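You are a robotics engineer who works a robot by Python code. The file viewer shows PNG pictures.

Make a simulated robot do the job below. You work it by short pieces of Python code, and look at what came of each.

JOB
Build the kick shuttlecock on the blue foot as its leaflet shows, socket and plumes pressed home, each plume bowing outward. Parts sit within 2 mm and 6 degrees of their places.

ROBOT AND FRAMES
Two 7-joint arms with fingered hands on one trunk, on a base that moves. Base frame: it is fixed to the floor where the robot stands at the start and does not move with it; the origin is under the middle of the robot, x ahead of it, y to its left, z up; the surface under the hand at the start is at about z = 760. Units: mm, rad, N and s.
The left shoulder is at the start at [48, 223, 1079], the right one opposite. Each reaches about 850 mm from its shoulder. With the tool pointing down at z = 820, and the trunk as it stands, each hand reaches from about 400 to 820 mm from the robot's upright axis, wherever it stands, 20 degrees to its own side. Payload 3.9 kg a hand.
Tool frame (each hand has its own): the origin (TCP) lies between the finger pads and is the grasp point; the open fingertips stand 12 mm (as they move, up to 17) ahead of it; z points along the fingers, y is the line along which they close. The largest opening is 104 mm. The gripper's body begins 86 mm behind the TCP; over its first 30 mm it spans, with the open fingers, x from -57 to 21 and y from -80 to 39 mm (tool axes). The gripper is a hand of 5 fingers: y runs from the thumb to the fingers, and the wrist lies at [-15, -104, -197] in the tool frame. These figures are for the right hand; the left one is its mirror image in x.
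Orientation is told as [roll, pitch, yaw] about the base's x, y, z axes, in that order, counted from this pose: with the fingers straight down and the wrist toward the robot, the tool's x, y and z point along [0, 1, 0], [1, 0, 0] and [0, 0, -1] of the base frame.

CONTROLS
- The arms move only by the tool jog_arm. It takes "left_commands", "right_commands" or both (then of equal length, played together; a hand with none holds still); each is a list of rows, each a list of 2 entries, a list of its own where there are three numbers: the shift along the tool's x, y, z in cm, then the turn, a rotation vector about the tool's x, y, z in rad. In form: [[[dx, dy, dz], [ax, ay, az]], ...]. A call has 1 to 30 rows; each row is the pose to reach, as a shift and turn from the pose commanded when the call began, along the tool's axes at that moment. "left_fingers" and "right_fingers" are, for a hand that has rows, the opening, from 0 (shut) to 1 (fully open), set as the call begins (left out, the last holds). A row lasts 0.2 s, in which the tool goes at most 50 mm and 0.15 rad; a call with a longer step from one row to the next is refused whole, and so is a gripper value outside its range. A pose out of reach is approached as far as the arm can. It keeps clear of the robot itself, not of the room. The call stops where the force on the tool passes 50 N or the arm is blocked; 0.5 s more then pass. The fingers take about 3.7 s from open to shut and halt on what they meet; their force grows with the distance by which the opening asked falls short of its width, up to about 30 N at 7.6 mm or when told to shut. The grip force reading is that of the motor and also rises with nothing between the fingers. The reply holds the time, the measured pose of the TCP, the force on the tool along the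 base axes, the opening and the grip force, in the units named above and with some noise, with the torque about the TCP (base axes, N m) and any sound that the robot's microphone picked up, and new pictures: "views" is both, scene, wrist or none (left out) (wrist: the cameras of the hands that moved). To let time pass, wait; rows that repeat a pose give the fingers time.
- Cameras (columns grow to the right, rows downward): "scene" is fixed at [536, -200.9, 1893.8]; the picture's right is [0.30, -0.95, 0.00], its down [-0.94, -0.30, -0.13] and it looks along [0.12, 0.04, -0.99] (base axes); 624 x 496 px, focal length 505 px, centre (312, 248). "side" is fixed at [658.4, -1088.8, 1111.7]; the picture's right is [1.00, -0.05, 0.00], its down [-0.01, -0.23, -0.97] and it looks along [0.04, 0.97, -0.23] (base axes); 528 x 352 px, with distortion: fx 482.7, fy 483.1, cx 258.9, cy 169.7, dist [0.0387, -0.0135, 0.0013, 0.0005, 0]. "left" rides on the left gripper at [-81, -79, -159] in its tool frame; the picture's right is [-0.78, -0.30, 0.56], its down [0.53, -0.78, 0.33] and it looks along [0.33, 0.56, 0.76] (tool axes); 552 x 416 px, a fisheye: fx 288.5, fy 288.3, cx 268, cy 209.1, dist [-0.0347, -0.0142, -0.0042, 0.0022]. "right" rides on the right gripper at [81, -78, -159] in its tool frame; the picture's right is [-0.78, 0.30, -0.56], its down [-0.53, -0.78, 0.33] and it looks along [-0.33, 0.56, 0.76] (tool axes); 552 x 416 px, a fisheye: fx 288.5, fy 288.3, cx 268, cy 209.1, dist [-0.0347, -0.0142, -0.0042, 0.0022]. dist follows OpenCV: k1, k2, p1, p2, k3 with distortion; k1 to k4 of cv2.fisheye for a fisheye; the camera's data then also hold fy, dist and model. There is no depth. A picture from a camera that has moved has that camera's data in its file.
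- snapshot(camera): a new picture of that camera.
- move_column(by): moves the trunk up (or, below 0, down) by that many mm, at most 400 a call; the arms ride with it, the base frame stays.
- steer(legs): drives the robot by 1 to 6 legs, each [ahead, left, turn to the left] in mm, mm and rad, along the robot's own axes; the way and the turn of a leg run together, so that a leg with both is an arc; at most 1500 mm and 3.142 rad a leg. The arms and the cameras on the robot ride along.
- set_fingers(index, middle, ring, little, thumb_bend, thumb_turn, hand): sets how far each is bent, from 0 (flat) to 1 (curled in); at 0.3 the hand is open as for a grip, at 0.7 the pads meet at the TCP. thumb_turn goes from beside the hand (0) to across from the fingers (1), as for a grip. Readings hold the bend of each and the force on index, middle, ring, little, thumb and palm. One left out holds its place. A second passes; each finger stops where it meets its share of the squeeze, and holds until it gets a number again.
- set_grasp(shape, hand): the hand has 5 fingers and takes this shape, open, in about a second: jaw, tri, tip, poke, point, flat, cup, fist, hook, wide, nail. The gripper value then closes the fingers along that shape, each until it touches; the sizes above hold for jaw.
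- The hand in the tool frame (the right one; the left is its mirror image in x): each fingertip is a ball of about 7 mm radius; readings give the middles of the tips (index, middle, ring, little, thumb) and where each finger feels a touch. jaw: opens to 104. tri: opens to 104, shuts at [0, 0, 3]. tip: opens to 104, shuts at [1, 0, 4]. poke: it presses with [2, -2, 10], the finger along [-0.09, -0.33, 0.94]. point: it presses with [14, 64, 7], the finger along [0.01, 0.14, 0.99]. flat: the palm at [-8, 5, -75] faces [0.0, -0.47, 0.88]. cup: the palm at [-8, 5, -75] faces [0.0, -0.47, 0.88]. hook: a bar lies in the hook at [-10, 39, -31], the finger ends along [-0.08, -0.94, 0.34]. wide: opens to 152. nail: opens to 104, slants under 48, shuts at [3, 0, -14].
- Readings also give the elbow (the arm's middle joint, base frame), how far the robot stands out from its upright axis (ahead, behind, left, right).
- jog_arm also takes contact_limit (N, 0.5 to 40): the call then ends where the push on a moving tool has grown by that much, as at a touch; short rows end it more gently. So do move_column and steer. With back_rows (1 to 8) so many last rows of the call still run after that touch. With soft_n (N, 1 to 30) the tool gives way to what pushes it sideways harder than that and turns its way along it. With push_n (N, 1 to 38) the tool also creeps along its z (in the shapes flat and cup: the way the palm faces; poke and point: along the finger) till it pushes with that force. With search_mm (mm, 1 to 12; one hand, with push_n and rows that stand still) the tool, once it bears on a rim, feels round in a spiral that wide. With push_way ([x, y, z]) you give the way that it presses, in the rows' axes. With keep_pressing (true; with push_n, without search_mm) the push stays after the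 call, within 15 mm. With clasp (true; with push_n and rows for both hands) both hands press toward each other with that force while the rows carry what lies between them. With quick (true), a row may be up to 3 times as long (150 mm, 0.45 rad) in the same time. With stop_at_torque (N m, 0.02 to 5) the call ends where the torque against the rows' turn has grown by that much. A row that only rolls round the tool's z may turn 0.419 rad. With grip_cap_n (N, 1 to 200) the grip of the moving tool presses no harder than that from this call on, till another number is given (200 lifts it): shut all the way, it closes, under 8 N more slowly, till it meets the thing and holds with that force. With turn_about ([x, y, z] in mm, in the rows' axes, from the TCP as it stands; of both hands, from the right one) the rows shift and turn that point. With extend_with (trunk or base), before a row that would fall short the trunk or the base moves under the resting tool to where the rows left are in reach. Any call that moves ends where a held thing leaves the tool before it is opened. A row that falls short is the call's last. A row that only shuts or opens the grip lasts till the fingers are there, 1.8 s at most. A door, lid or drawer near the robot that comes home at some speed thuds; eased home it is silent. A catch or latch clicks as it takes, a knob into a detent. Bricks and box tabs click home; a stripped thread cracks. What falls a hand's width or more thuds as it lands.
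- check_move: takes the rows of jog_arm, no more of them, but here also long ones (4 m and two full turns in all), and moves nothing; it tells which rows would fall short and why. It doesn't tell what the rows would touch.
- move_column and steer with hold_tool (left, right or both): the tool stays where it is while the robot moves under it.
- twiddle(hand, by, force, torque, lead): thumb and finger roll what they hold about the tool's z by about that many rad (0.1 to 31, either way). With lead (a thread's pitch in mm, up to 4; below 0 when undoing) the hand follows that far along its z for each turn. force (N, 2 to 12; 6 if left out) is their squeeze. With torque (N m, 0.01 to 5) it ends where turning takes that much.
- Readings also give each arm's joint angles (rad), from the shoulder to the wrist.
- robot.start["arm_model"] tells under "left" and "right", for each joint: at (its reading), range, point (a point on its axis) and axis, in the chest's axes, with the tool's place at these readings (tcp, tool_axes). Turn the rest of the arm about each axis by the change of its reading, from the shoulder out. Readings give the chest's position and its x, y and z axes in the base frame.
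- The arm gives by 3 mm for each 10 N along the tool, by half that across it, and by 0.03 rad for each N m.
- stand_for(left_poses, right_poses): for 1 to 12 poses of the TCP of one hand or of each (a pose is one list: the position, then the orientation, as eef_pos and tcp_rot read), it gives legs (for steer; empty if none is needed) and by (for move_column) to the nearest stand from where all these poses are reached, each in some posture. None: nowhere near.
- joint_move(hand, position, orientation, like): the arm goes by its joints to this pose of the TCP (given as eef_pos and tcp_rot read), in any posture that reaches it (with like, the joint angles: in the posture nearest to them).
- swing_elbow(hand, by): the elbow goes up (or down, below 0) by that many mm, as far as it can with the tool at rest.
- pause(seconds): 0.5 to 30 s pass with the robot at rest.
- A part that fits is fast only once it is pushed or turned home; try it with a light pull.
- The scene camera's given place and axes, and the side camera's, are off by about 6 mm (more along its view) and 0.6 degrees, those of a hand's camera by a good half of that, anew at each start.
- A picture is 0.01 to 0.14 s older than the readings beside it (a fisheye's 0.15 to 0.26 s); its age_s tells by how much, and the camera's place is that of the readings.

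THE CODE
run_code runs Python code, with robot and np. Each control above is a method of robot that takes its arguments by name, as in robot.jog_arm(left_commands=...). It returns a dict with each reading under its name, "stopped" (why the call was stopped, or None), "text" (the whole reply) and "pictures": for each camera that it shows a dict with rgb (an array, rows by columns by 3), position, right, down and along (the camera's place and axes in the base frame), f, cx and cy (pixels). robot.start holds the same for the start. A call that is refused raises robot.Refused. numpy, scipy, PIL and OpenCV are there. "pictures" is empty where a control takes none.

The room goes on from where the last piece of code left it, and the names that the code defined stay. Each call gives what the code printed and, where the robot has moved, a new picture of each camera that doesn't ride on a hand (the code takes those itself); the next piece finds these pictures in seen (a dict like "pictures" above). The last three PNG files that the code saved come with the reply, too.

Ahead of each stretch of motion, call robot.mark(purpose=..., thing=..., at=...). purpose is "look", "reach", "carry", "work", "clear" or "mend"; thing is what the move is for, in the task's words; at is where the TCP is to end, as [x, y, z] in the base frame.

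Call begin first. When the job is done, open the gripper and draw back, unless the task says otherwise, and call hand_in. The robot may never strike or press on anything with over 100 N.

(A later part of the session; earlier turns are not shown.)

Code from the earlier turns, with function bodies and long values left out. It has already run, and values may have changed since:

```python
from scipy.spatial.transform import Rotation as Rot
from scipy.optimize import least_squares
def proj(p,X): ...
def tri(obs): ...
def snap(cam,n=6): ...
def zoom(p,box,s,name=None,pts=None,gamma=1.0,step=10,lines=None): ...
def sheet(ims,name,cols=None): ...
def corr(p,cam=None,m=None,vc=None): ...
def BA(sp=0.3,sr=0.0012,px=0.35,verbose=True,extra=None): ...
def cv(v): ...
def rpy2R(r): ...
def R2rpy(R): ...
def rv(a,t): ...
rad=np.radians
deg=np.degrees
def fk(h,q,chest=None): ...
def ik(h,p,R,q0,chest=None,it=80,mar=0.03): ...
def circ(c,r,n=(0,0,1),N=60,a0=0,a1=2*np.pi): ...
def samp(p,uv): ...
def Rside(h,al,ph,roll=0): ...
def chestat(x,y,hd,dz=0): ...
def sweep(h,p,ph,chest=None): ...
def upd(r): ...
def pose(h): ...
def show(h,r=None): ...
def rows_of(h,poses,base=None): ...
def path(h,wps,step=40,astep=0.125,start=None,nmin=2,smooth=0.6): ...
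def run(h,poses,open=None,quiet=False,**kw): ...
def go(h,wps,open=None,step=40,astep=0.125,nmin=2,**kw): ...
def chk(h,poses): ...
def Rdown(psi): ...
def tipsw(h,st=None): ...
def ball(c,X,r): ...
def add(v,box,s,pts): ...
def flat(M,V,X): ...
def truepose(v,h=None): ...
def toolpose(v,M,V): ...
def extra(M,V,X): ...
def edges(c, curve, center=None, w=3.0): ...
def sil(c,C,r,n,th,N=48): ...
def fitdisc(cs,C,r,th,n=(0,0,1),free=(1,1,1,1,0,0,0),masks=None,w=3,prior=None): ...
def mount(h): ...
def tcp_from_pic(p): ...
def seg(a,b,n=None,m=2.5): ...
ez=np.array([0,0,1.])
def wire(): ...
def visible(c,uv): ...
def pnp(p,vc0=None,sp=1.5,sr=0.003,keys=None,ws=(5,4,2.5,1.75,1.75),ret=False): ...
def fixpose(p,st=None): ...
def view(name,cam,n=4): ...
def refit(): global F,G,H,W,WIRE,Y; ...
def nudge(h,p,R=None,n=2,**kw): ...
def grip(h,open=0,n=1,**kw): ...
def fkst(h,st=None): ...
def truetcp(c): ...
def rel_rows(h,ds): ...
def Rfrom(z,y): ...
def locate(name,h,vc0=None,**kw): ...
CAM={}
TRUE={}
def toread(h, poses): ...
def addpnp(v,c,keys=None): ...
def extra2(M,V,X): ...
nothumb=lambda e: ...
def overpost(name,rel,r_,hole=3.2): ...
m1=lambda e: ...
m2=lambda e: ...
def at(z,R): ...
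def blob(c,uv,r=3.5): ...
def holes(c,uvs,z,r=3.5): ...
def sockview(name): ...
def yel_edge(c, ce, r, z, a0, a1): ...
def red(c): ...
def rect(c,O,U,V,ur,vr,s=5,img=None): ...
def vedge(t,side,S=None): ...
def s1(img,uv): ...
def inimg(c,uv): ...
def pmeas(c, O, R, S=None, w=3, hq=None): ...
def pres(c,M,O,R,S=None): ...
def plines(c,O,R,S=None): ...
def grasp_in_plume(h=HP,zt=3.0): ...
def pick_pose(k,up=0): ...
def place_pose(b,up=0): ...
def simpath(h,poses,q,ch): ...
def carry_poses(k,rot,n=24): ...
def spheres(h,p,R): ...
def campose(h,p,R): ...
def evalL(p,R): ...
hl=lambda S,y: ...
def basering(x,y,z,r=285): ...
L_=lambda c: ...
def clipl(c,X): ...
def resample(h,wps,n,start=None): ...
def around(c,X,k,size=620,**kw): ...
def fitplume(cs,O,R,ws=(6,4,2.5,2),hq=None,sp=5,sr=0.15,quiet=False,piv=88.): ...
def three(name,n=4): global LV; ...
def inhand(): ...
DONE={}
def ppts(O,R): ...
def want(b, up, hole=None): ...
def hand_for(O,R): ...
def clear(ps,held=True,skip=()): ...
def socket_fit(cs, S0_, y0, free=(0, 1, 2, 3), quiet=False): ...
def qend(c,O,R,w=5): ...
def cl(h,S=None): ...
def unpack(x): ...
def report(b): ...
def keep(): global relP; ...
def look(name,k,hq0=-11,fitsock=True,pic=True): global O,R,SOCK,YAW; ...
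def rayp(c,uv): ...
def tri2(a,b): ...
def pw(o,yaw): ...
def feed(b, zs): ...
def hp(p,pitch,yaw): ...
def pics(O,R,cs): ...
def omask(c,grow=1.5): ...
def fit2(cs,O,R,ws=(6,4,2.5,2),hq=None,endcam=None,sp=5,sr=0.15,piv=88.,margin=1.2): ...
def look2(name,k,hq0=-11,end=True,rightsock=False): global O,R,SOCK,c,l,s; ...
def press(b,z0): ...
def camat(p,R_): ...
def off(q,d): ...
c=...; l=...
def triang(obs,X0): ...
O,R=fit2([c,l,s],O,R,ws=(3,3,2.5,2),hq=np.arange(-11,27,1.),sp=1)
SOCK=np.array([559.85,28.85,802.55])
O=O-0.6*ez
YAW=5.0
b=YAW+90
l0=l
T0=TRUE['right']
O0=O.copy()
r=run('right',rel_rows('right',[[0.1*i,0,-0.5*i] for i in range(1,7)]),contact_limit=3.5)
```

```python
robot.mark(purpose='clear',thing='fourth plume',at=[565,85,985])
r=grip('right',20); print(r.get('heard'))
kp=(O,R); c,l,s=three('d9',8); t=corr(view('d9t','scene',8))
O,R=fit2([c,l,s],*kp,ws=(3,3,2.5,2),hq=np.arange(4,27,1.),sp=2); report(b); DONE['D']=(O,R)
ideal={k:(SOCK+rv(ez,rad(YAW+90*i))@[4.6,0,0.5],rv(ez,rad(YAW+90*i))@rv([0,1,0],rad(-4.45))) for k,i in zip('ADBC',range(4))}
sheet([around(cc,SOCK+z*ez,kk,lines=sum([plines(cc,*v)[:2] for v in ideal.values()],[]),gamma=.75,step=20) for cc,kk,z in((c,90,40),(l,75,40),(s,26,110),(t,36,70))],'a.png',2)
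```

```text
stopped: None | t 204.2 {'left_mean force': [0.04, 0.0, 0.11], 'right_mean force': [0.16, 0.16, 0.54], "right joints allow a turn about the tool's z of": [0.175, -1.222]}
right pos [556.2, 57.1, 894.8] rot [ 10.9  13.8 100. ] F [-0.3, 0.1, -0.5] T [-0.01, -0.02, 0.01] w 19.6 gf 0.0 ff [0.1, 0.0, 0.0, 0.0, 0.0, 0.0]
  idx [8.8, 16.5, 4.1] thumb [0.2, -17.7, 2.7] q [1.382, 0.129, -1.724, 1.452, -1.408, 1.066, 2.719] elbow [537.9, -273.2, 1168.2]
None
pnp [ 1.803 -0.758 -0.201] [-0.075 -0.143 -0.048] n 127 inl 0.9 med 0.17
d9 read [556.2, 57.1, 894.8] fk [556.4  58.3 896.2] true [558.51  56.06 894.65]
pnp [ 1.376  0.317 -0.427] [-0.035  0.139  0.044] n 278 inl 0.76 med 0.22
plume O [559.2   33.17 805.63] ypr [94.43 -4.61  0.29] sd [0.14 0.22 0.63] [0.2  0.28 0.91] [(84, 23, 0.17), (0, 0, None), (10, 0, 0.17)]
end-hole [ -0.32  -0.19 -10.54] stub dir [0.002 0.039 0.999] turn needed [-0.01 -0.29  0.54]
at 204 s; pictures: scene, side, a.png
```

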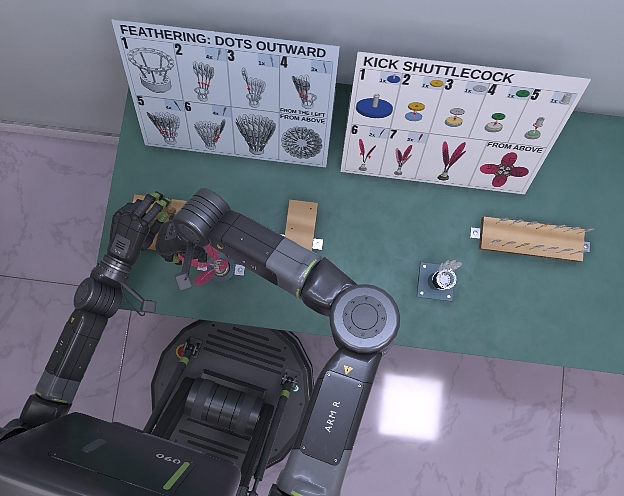

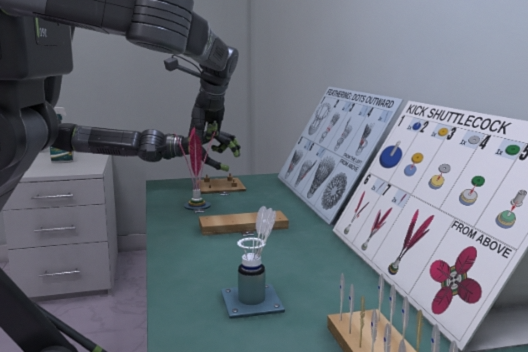

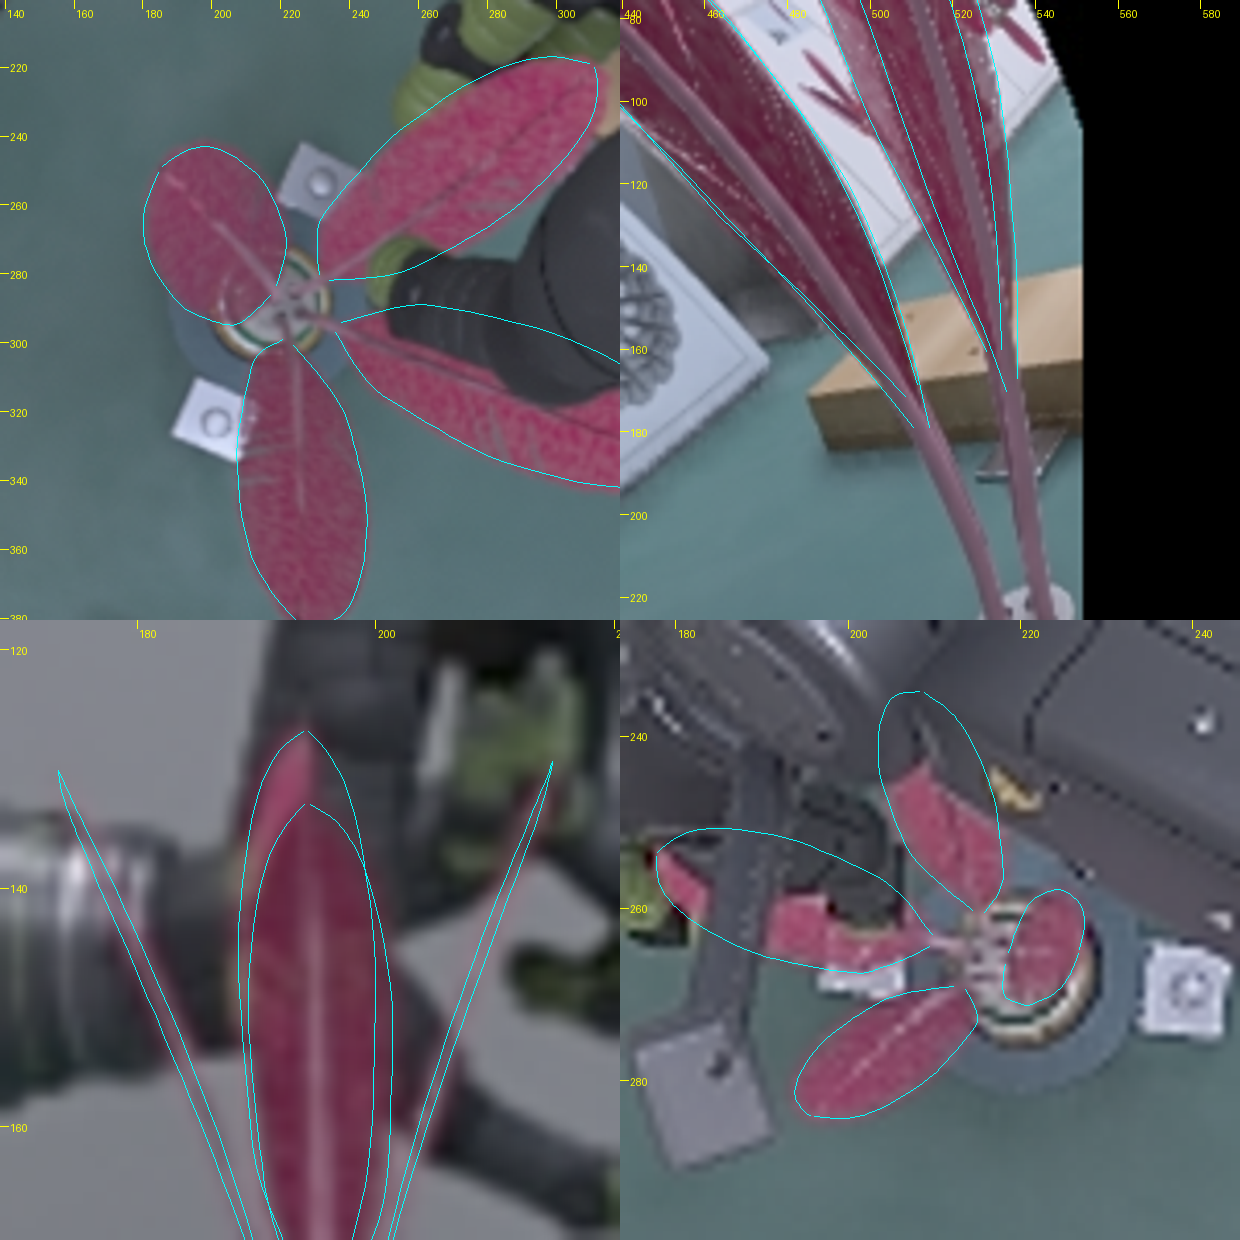

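```python
def fit3(cs,O,R,xy,sxy=.25,ws=(3,3,2.5,2,2),hq=np.arange(8,27,2.)):
    x=np.zeros(6)
    def un(x): return O+x[:3],Rot.from_rotvec(x[3:]).as_matrix()@R
    for w in ws:
        MM=[pmeas(c_,*un(x),w=w,hq=hq) for c_ in cs]; sc=max(.4,(w-1.5)/2.5)
        def f(x):
            d=np.concatenate([pres(c_,M,*un(x)) for c_,M in zip(cs,MM)]); return np.r_[np.sign(d)*sc*np.sqrt(np.log1p((d/sc)**2))/.5,(O[:2]+x[:2]-xy)/sxy,x[2]/10]
        sol=least_squares(f,x,x_scale=[1,1,1,.01,.01,.01]); x=sol.x
    On,Rn=un(x); sd=np.sqrt(np.diag(np.linalg.inv(sol.jac.T@sol.jac)))
    print(On.round(2),deg(Rot.from_matrix(Rn).as_euler('ZYX')).round(2),'sd z',sd[2].round(2),[(len(M),round(float(np.median(np.abs(pres(c_,M,On,Rn)))),2)) for c_,M in zip(cs,MM) if M]); return On,Rn
rack={'b':np.array([747.4,-122.6,780.3]),'c':np.array([593.35,-114.8,780.3]),'d':np.array([691.65,-96.4,780.3])}
for n,k,S_ in(('b','B',[560.34,28.63]),('c','C',[560.3,28.65]),('d','D',[559.85,28.85])):
    print(k,'rack  ',end=' '); fit3([CAM[n+'1']],rack[n],rv(ez,rad(10.8)),rack[n][:2])
    print(k,'socket',end=' '); fit3([CAM[n+'9']],ideal[k][0]+ez,ideal[k][1],np.array(S_)+(ideal[k][0]-SOCK)[:2])
for k in 'ABCD':
    print(k,'now',end=' '); fit3([CAM['d9']],ideal[k][0]+ez,ideal[k][1],ideal[k][0][:2])
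# tips in the side view
def tiph(cc,O_,R_):
    hs=np.arange(126,152,.25); X=np.array([np.interp(hs,[126,138.5,152],[cl(126)[0][i],cl(138.5)[0][i],cl(138.5)[0][i]+(cl(138.5)[0][i]-cl(126)[0][i])*13.5/12.5]) for i in range(3)]).T
    return hs,s1(red(cc),proj(cc,X@R_.T+O_))
for nm,k in(('d0s','C'),('d9s','D'),('d8s','D'),('d7s','D')):
    hs,pr=tiph(CAM[nm],*ideal[k]); print(nm,k,pr[::6].round().astype(int))
print(hs[::6])
```

```text
B rack   [ 747.35 -122.55  780.63] [ 9.39  0.22 -0.29] sd z 1.12 [(59, 0.16)]
B socket [555.71  28.18 802.1 ] [-177.64   -4.      0.04] sd z 1.58 [(56, 0.21)]
C rack   [ 593.32 -114.79  781.83] [10.63  0.15 -0.11] sd z 1.12 [(52, 0.13)]
C socket [560.76  24.11 803.3 ] [-86.18  -4.26   0.19] sd z 1.53 [(59, 0.18)]
D rack   [691.54 -96.25 782.76] [10.86  0.28  0.  ] sd z 1.6 [(61, 0.12)]
D socket [559.33  33.3  805.85] [94.37 -4.72  0.17] sd z 1.87 [(71, 0.2)]
A now [564.35  29.26 805.69] [ 9.33 -4.81  1.64] sd z 1.21 [(58, 0.1)]
B now [555.23  28.42 805.77] [-175.08   -4.48    0.23] sd z 0.82 [(61, 0.14)]
C now [560.36  24.34 802.52] [-82.62  -4.13   0.51] sd z 1.97 [(70, 0.21)]
D now [559.33  33.3  805.85] [94.37 -4.72  0.17] sd z 1.87 [(71, 0.2)]
d0s C [37 36 35 33 30 26 21 15 10  7  4  3  3  3  3  3  3  3]
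d9s D [32 33 34 34 34 32 29 24 18 12  7  4  3  2  2  2  2  2]
d8s D [28 27 27 27 27 26 23 18 13  9  6  4  3  3  3  2  2  2]
d7s D [20 18 18 18 18 18 16 14 10  7  5  3  3  2  2  2  2  2]
[126.  127.5 129.  130.5 132.  133.5 135.  136.5 138.  139.5 141.  142.5 144.  145.5 147.  148.5 150.  151.5]
at 204 s; pictures: none, as the robot has not moved
```

```python
def toprow(nm,x0=189,x1=199,y0=112,y1=134):
    cc=CAM[nm]; f=cc['f32']; rd=(f[...,0]-f[...,1])[y0:y1,x0:x1]; rd=np.clip(rd-3,0,None).sum(1); return rd
for nm in('d4s','d5s','d6s','d7s','d8s','d9s'):
    p=toprow(nm); out=[]
    for lv in(40,80,120):
        i=np.argmax(p>lv); out.append(112+i-1+(lv-p[i-1])/(p[i]-p[i-1]))
    print(nm,p.round().astype(int),np.round(out,2))
X=ideal['D'][0]+ideal['D'][1]@cl(136)[0]; print('mm per px',10/(proj(s,X[None])-proj(s,(X+10*ez)[None]))[0,1])
sheet([around(CAM[n],S_,12,pts=proj(CAM[n],np.array([S_+rv(ez,rad(a))@[4.5,0,z] for z in(0,1,2,3,4)])),gamma=.8) for n,S_,a in(('b5l',np.array([561.55,28.75,802.57]),185.7),('d5l',np.array([559.75,28.92,802.72]),95))],'a.png',2)
```

```text
d4s [  0   0   0   0   1  30  91 162 225 278 321 349 361 354 334 314 296 283 276 286 311 343] [117.17 117.82 118.41]
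d5s [  0   0   0   0   0   0   0   0  26  82 150 218 272 310 324 324 315 304 291 280 277 308] [120.24 120.96 121.55]
d6s [  0   0   0   0   0   0   0   0   0   0   0  18  70 137 206 265 307 337 352 348 349 369] [123.42 124.15 124.74]
d7s [  0   0   0   0   0   0   0   0   0   0   0   0   0   0  17  65 130 193 246 281 308 334] [126.48 127.23 127.85]
d8s [  0   0   0   0   0   0   0   0   0   0   0   0   0   0  11  50 114 178 224 262 294 330] [126.73 127.46 128.09]
d9s [  0   0   0   0   0   0   0   0   0   0   0   0   0   0  21  75 142 205 257 296 321 344] [126.35 127.07 127.67]
mm per px 2.4236745115649883
at 204 s; pictures: a.png
```

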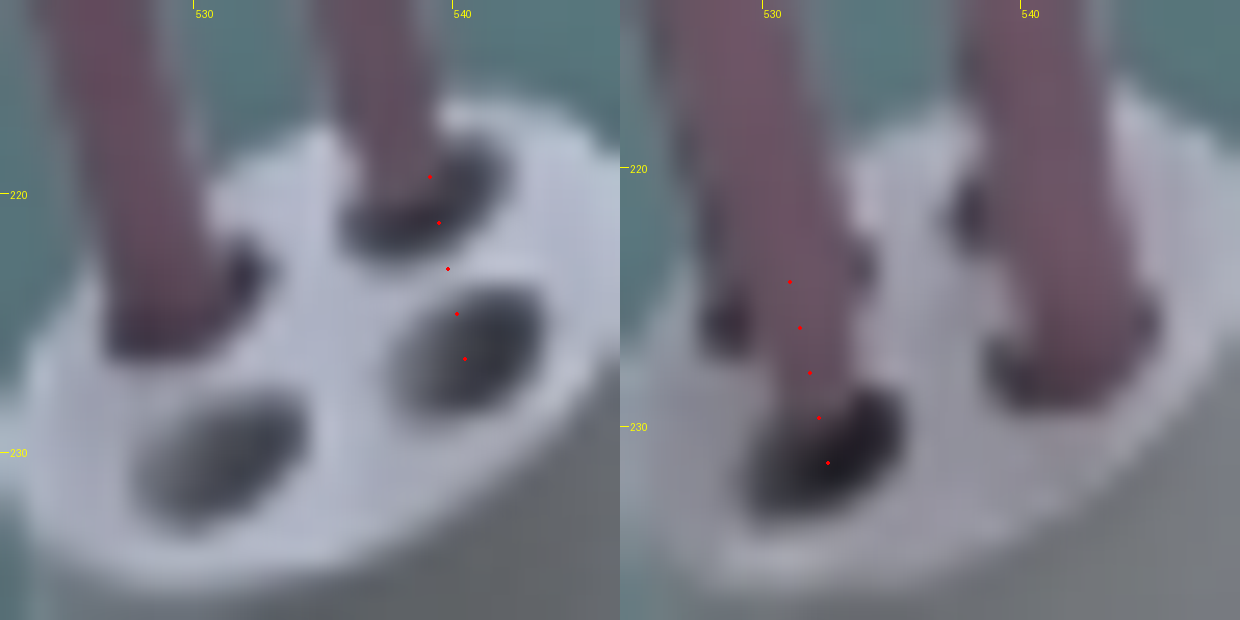

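```python
tp,tR=TRUE['right']; O,R=ideal['D']; DONE['D']=ideal['D']
v=lambda h:R@(cl(h)-cl(86))[0]
dn=(v(138)-v(125)); dn/=np.linalg.norm(dn)
print('vane in hand',[((O+R@cl(h)[0]-tp)@tR).round(1).tolist() for h in (80,86,100,120,138)])
w=[(tp+v(110),tR),(tp+v(138),tR),(tp+v(138)+25*dn,tR),(tp+v(138)+30*dn+35*ez,rv(ez,rad(8))@tR)]
ps=path('right',w,start=TRUE['right'],step=28); clear(ps,held=False); r=chk('right',toread('right',ps))
if 'every row is in reach' in r['text']:
    robot.mark(purpose='clear',thing='kick shuttlecock',at=[600,-190,1020])
    r=run('right',toread('right',ps),open=26); print(r.get('heard'))
    pr_=path('right',[hp((590,-50,1030),16,150),hp((600,-190,1020),18,200)],step=30,astep=.135)
    pl0,Rl0=pose('left'); pl_=resample('left',[(pl0+[-10,25,55],Rl0),(pl0+[-20,100,100],Rl0)],len(pr_))
    clear(pr_,held=False)
    rr=robot.check_move(right_commands=rows_of('right',pr_),left_commands=rows_of('left',pl_)); print(rr['text'])
    if 'every row is in reach' in rr['text']:
        r=upd(robot.jog_arm(right_commands=rows_of('right',pr_),left_commands=rows_of('left',pl_),right_fingers=1,left_fingers=1)); show('right',r); show('left',r); print(r.get('heard'))
```

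```text
vane in hand [[-0.6, -1.9, 10.8], [0.4, -1.3, 4.4], [2.8, 0.4, -10.8], [6.2, 3.8, -32.7], [9.3, 7.5, -52.7]]
clear hand/plume/left [[2, 2, 2, 21, 43, 53], [99, 99, 99, 99, 99, 99], [47, 51, 60, 76, 91, 99]]
every row is in reach
right fingertips at the last pose, as now bent (base frame): [[540.0, 105.0, 1005.0], [556.0, 109.0, 1002.0], [586.0, 108.0, 1062.0], [598.0, 112.0, 1066.0], [559.0, 75.0, 1013.0]]
stopped: None | t 205.8 {"right joints allow a turn about the tool's z of": [0.175, -1.047]}
right pos [553.6, 93.7, 1011.7] rot [ 10.7  13.8 108.2] F [0.8, 0.0, 0.1] T [0.0, -0.01, 0.03] w 25.3 gf 0.0 ff [0.0, 0.0, 0.0, 0.1, 0.1, 0.1]
  idx [9.8, 20.5, 4.3] thumb [0.6, -19.4, 3.2] q [1.555, 0.024, -1.581, 1.405, -1.248, 1.276, 2.663] elbow [544.6, -243.4, 1224.6]
None
clear hand/plume/left [[53, 52, 59, 70, 63, 64, 71, 81, 96, 113, 132, 150, 165, 173], [99, 99, 99, 99, 99, 99, 99, 99, 99, 99, 99, 99, 99, 99], [105, 118, 137, 156, 174, 193, 212, 230, 244, 257, 272, 289, 305, 313]]
every row is in reach
left fingertips at the last pose, as now bent (base frame): [[635.0, 258.0, 958.0], [637.0, 276.0, 957.0], [575.0, 302.0, 967.0], [571.0, 314.0, 969.0], [607.0, 269.0, 920.0]]
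right fingertips at the last pose, as now bent (base frame): [[585.0, -206.0, 1009.0], [580.0, -190.0, 1009.0], [581.0, -171.0, 1075.0], [577.0, -160.0, 1081.0], [618.0, -185.0, 1022.0]]
stopped: None | t 209.8 {"left joints allow a turn about the tool's z of": [4.189, -1.222], "right joints allow a turn about the tool's z of": [2.269, -3.665]}
right pos [597.4, -191.8, 1019.4] rot [  -0.2   17.8 -160.7] F [0.4, -0.2, -0.1] T [0.02, 0.02, 0.0] w 98.3 gf 0.0 ff [0.0, 0.0, 0.0, 0.0, 0.0, 0.0]
  idx [9.2, 59.4, 2.8] thumb [-0.2, -58.4, 2.1] q [1.611, 0.649, -1.599, 1.796, -1.299, 1.782, 0.834] elbow [490.5, -435.2, 1243.0]
stopped: None | t 209.8 {"left joints allow a turn about the tool's z of": [4.189, -1.222], "right joints allow a turn about the tool's z of": [2.269, -3.665]}
left pos [619.2, 268.7, 941.5] rot [ -6.3 -53.7  -4.1] F [-0.5, 0.2, 0.0] T [-0.02, 0.0, -0.01] w 103.0 gf 0.0 ff [0.0, 0.0, 0.0, 0.0, 0.0, 0.0]
  idx [-8.9, 56.2, 3.3] thumb [0.2, -60.2, 1.9] q [-0.469, 0.552, 0.101, 2.108, -0.522, -0.04, 1.119] elbow [104.4, 370.6, 979.8]
None
at 210 s; pictures: scene, side
```

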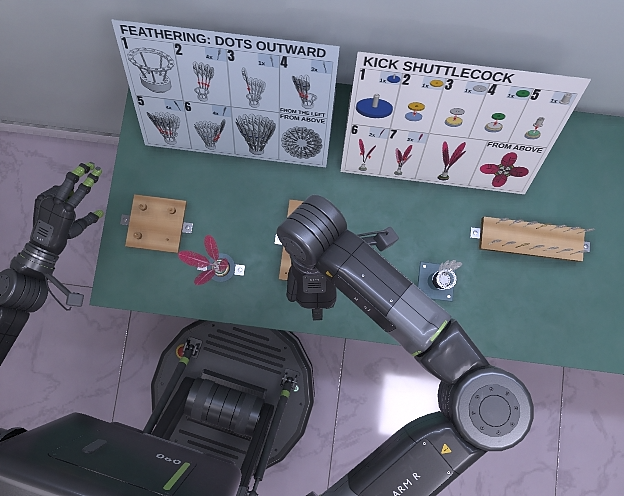

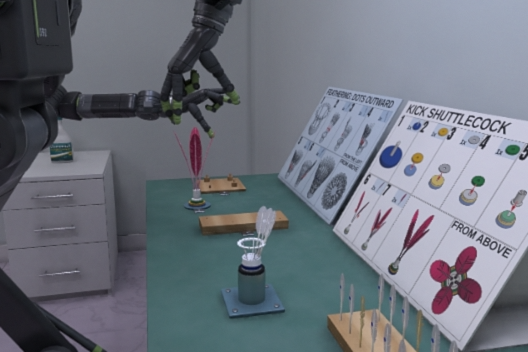

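```python
s=corr(view('es','side',8)); t=corr(view('et','scene',8)); cr=view('er','right',4); cl_=view('el','left',4)
try: cr=pnp(cr)
except Exception as e: print(e); cr=corr(cr)
try: cl_=pnp(cl_)
except Exception as e: print(e); cl_=corr(cl_)
for k in 'ABCD':
    print(k,'ideal yaw',round(deg(Rot.from_matrix(ideal[k][1]).as_euler('ZYX'))[0],1),end=' '); fit3([t,s] if k!='D' else [t,s],*ideal[k],ideal[k][0][:2],ws=(2,1.5,1.5),hq=np.arange(22,27,2.))
sheet([around(cc,SOCK+z*ez,kk,gamma=.8,step=20) for cc,kk,z in((cr,70,45),(cl_,110,45),(s,50,50),(t,40,70))],'a.png',2)
```

```text
pnp [3.162 1.18  0.654] [ 0.067 -0.296 -0.042] n 252 inl 0.95 med 0.1
pnp [ 0.731 -1.146 -0.233] [0.058 0.123 0.121] n 272 inl 0.91 med 0.1
A ideal yaw 5.0 [564.53  29.15 802.84] [ 2.95 -4.48 -0.31] sd z 1.22 [(68, 0.1), (8, 0.13)]
B ideal yaw -175.0 [555.16  28.41 804.27] [-171.89   -4.47    0.79] sd z 1.26 [(63, 0.12), (13, 0.04)]
C ideal yaw -85.0 [560.23  24.2  812.92] [-92.95  -3.92  -1.84] sd z 1.08 [(54, 0.16), (52, 0.15)]
D ideal yaw 95.0 [559.55  33.41 802.88] [95.95 -4.6   0.83] sd z 0.93 [(70, 0.12), (58, 0.27)]
at 210 s; pictures: a.png
```

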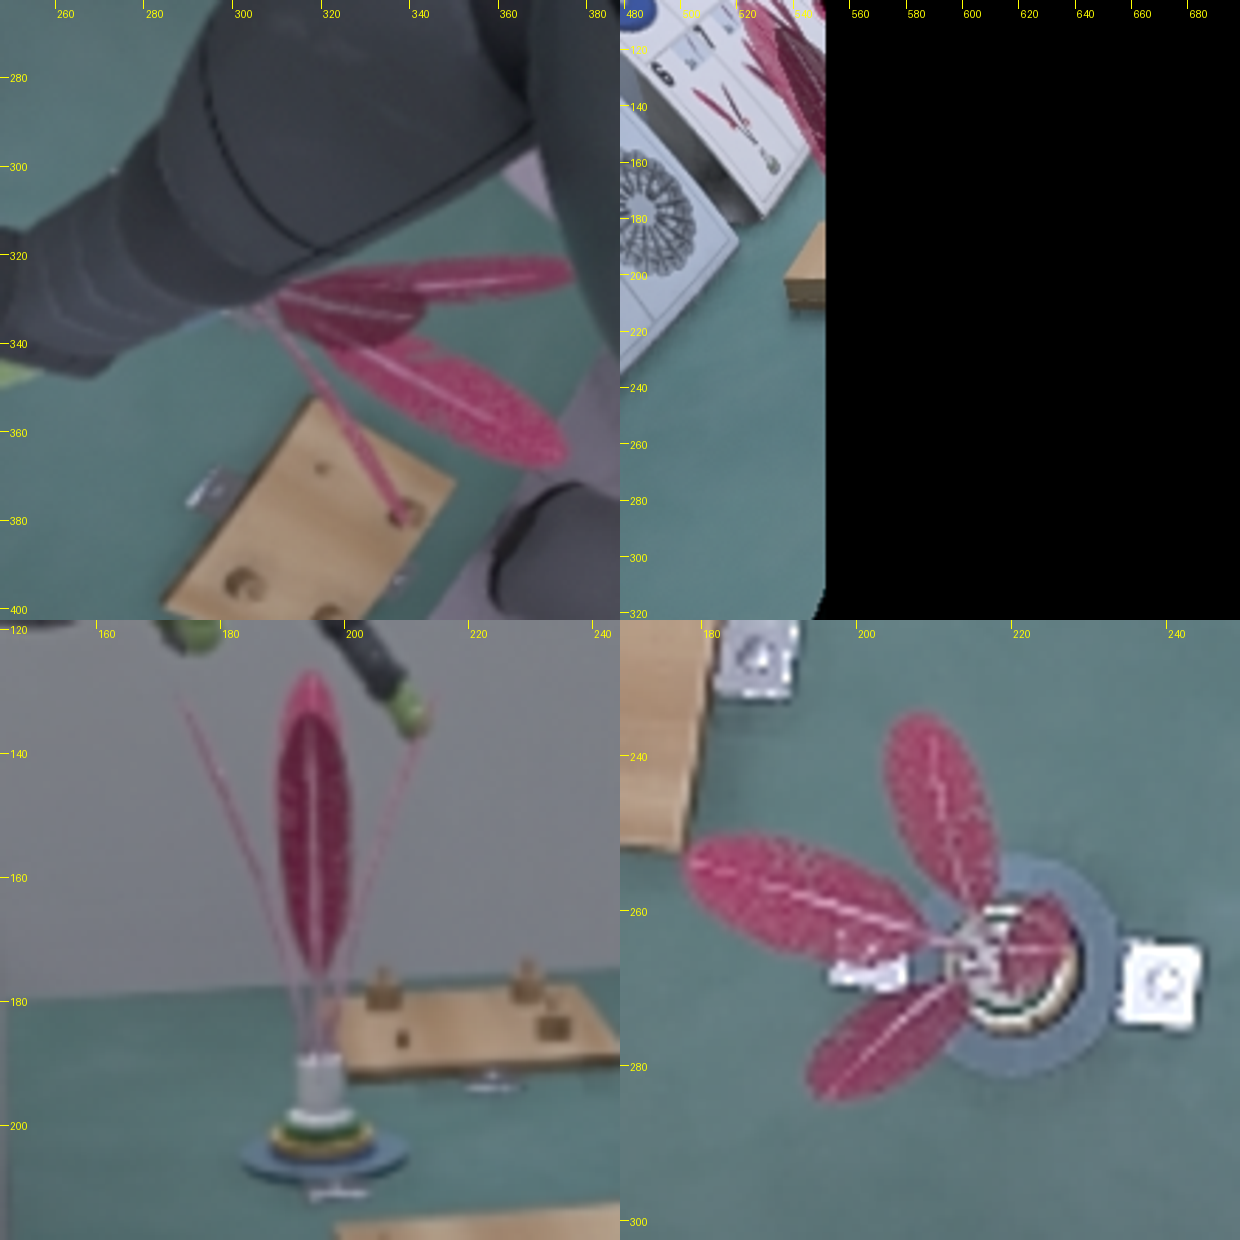

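```python
sheet([around(cc,SOCK+z*ez,kk,lines=sum([plines(cc,*v)[:2] for v in ideal.values()],[]),gamma=.8,step=20) for cc,kk,z in((cr,48,85),(s,36,80),(t,32,80))],'a.png',3)
```

```text
at 210 s; pictures: a.png
```

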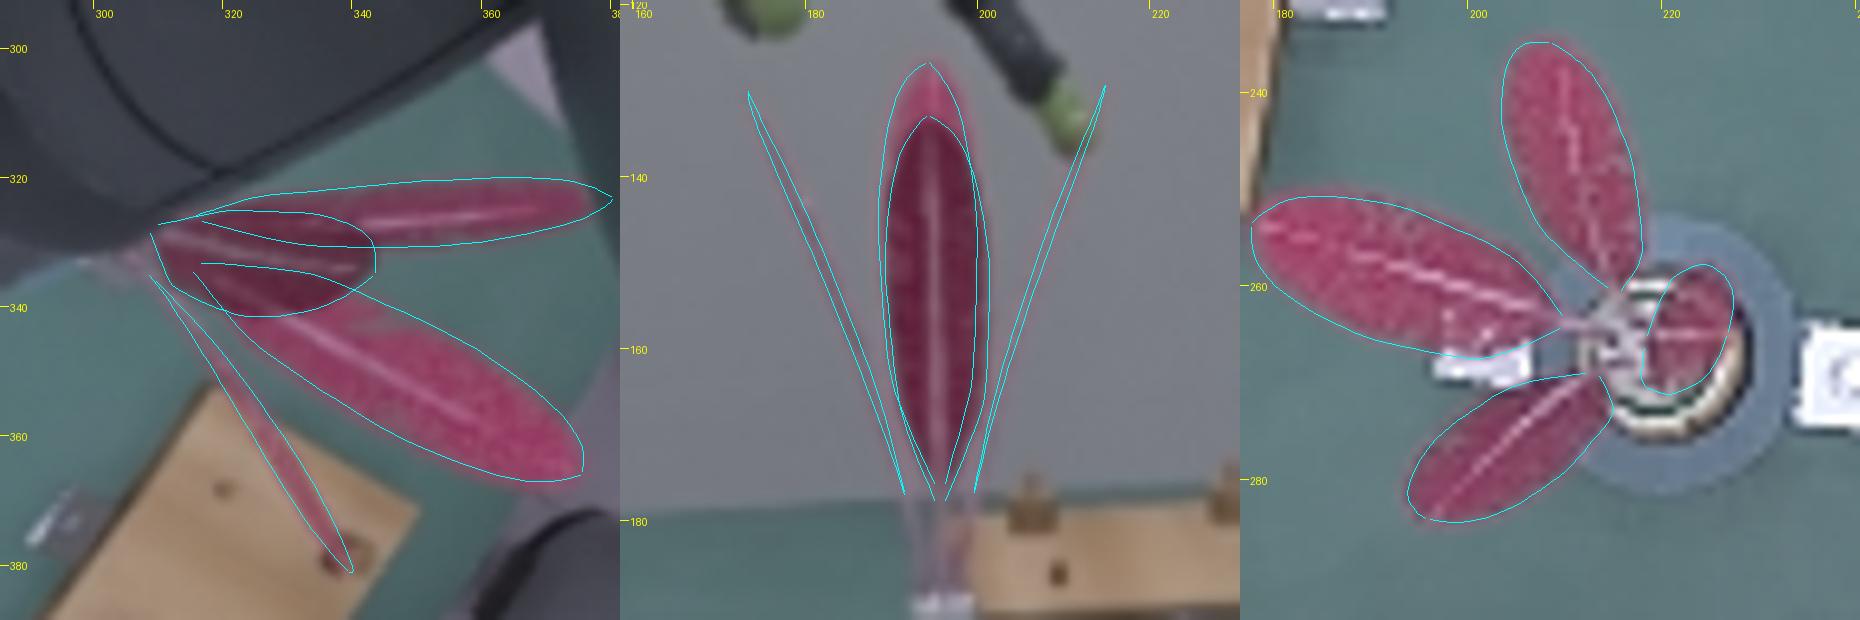

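Request:
hand_in()

```text
Handed in.
```

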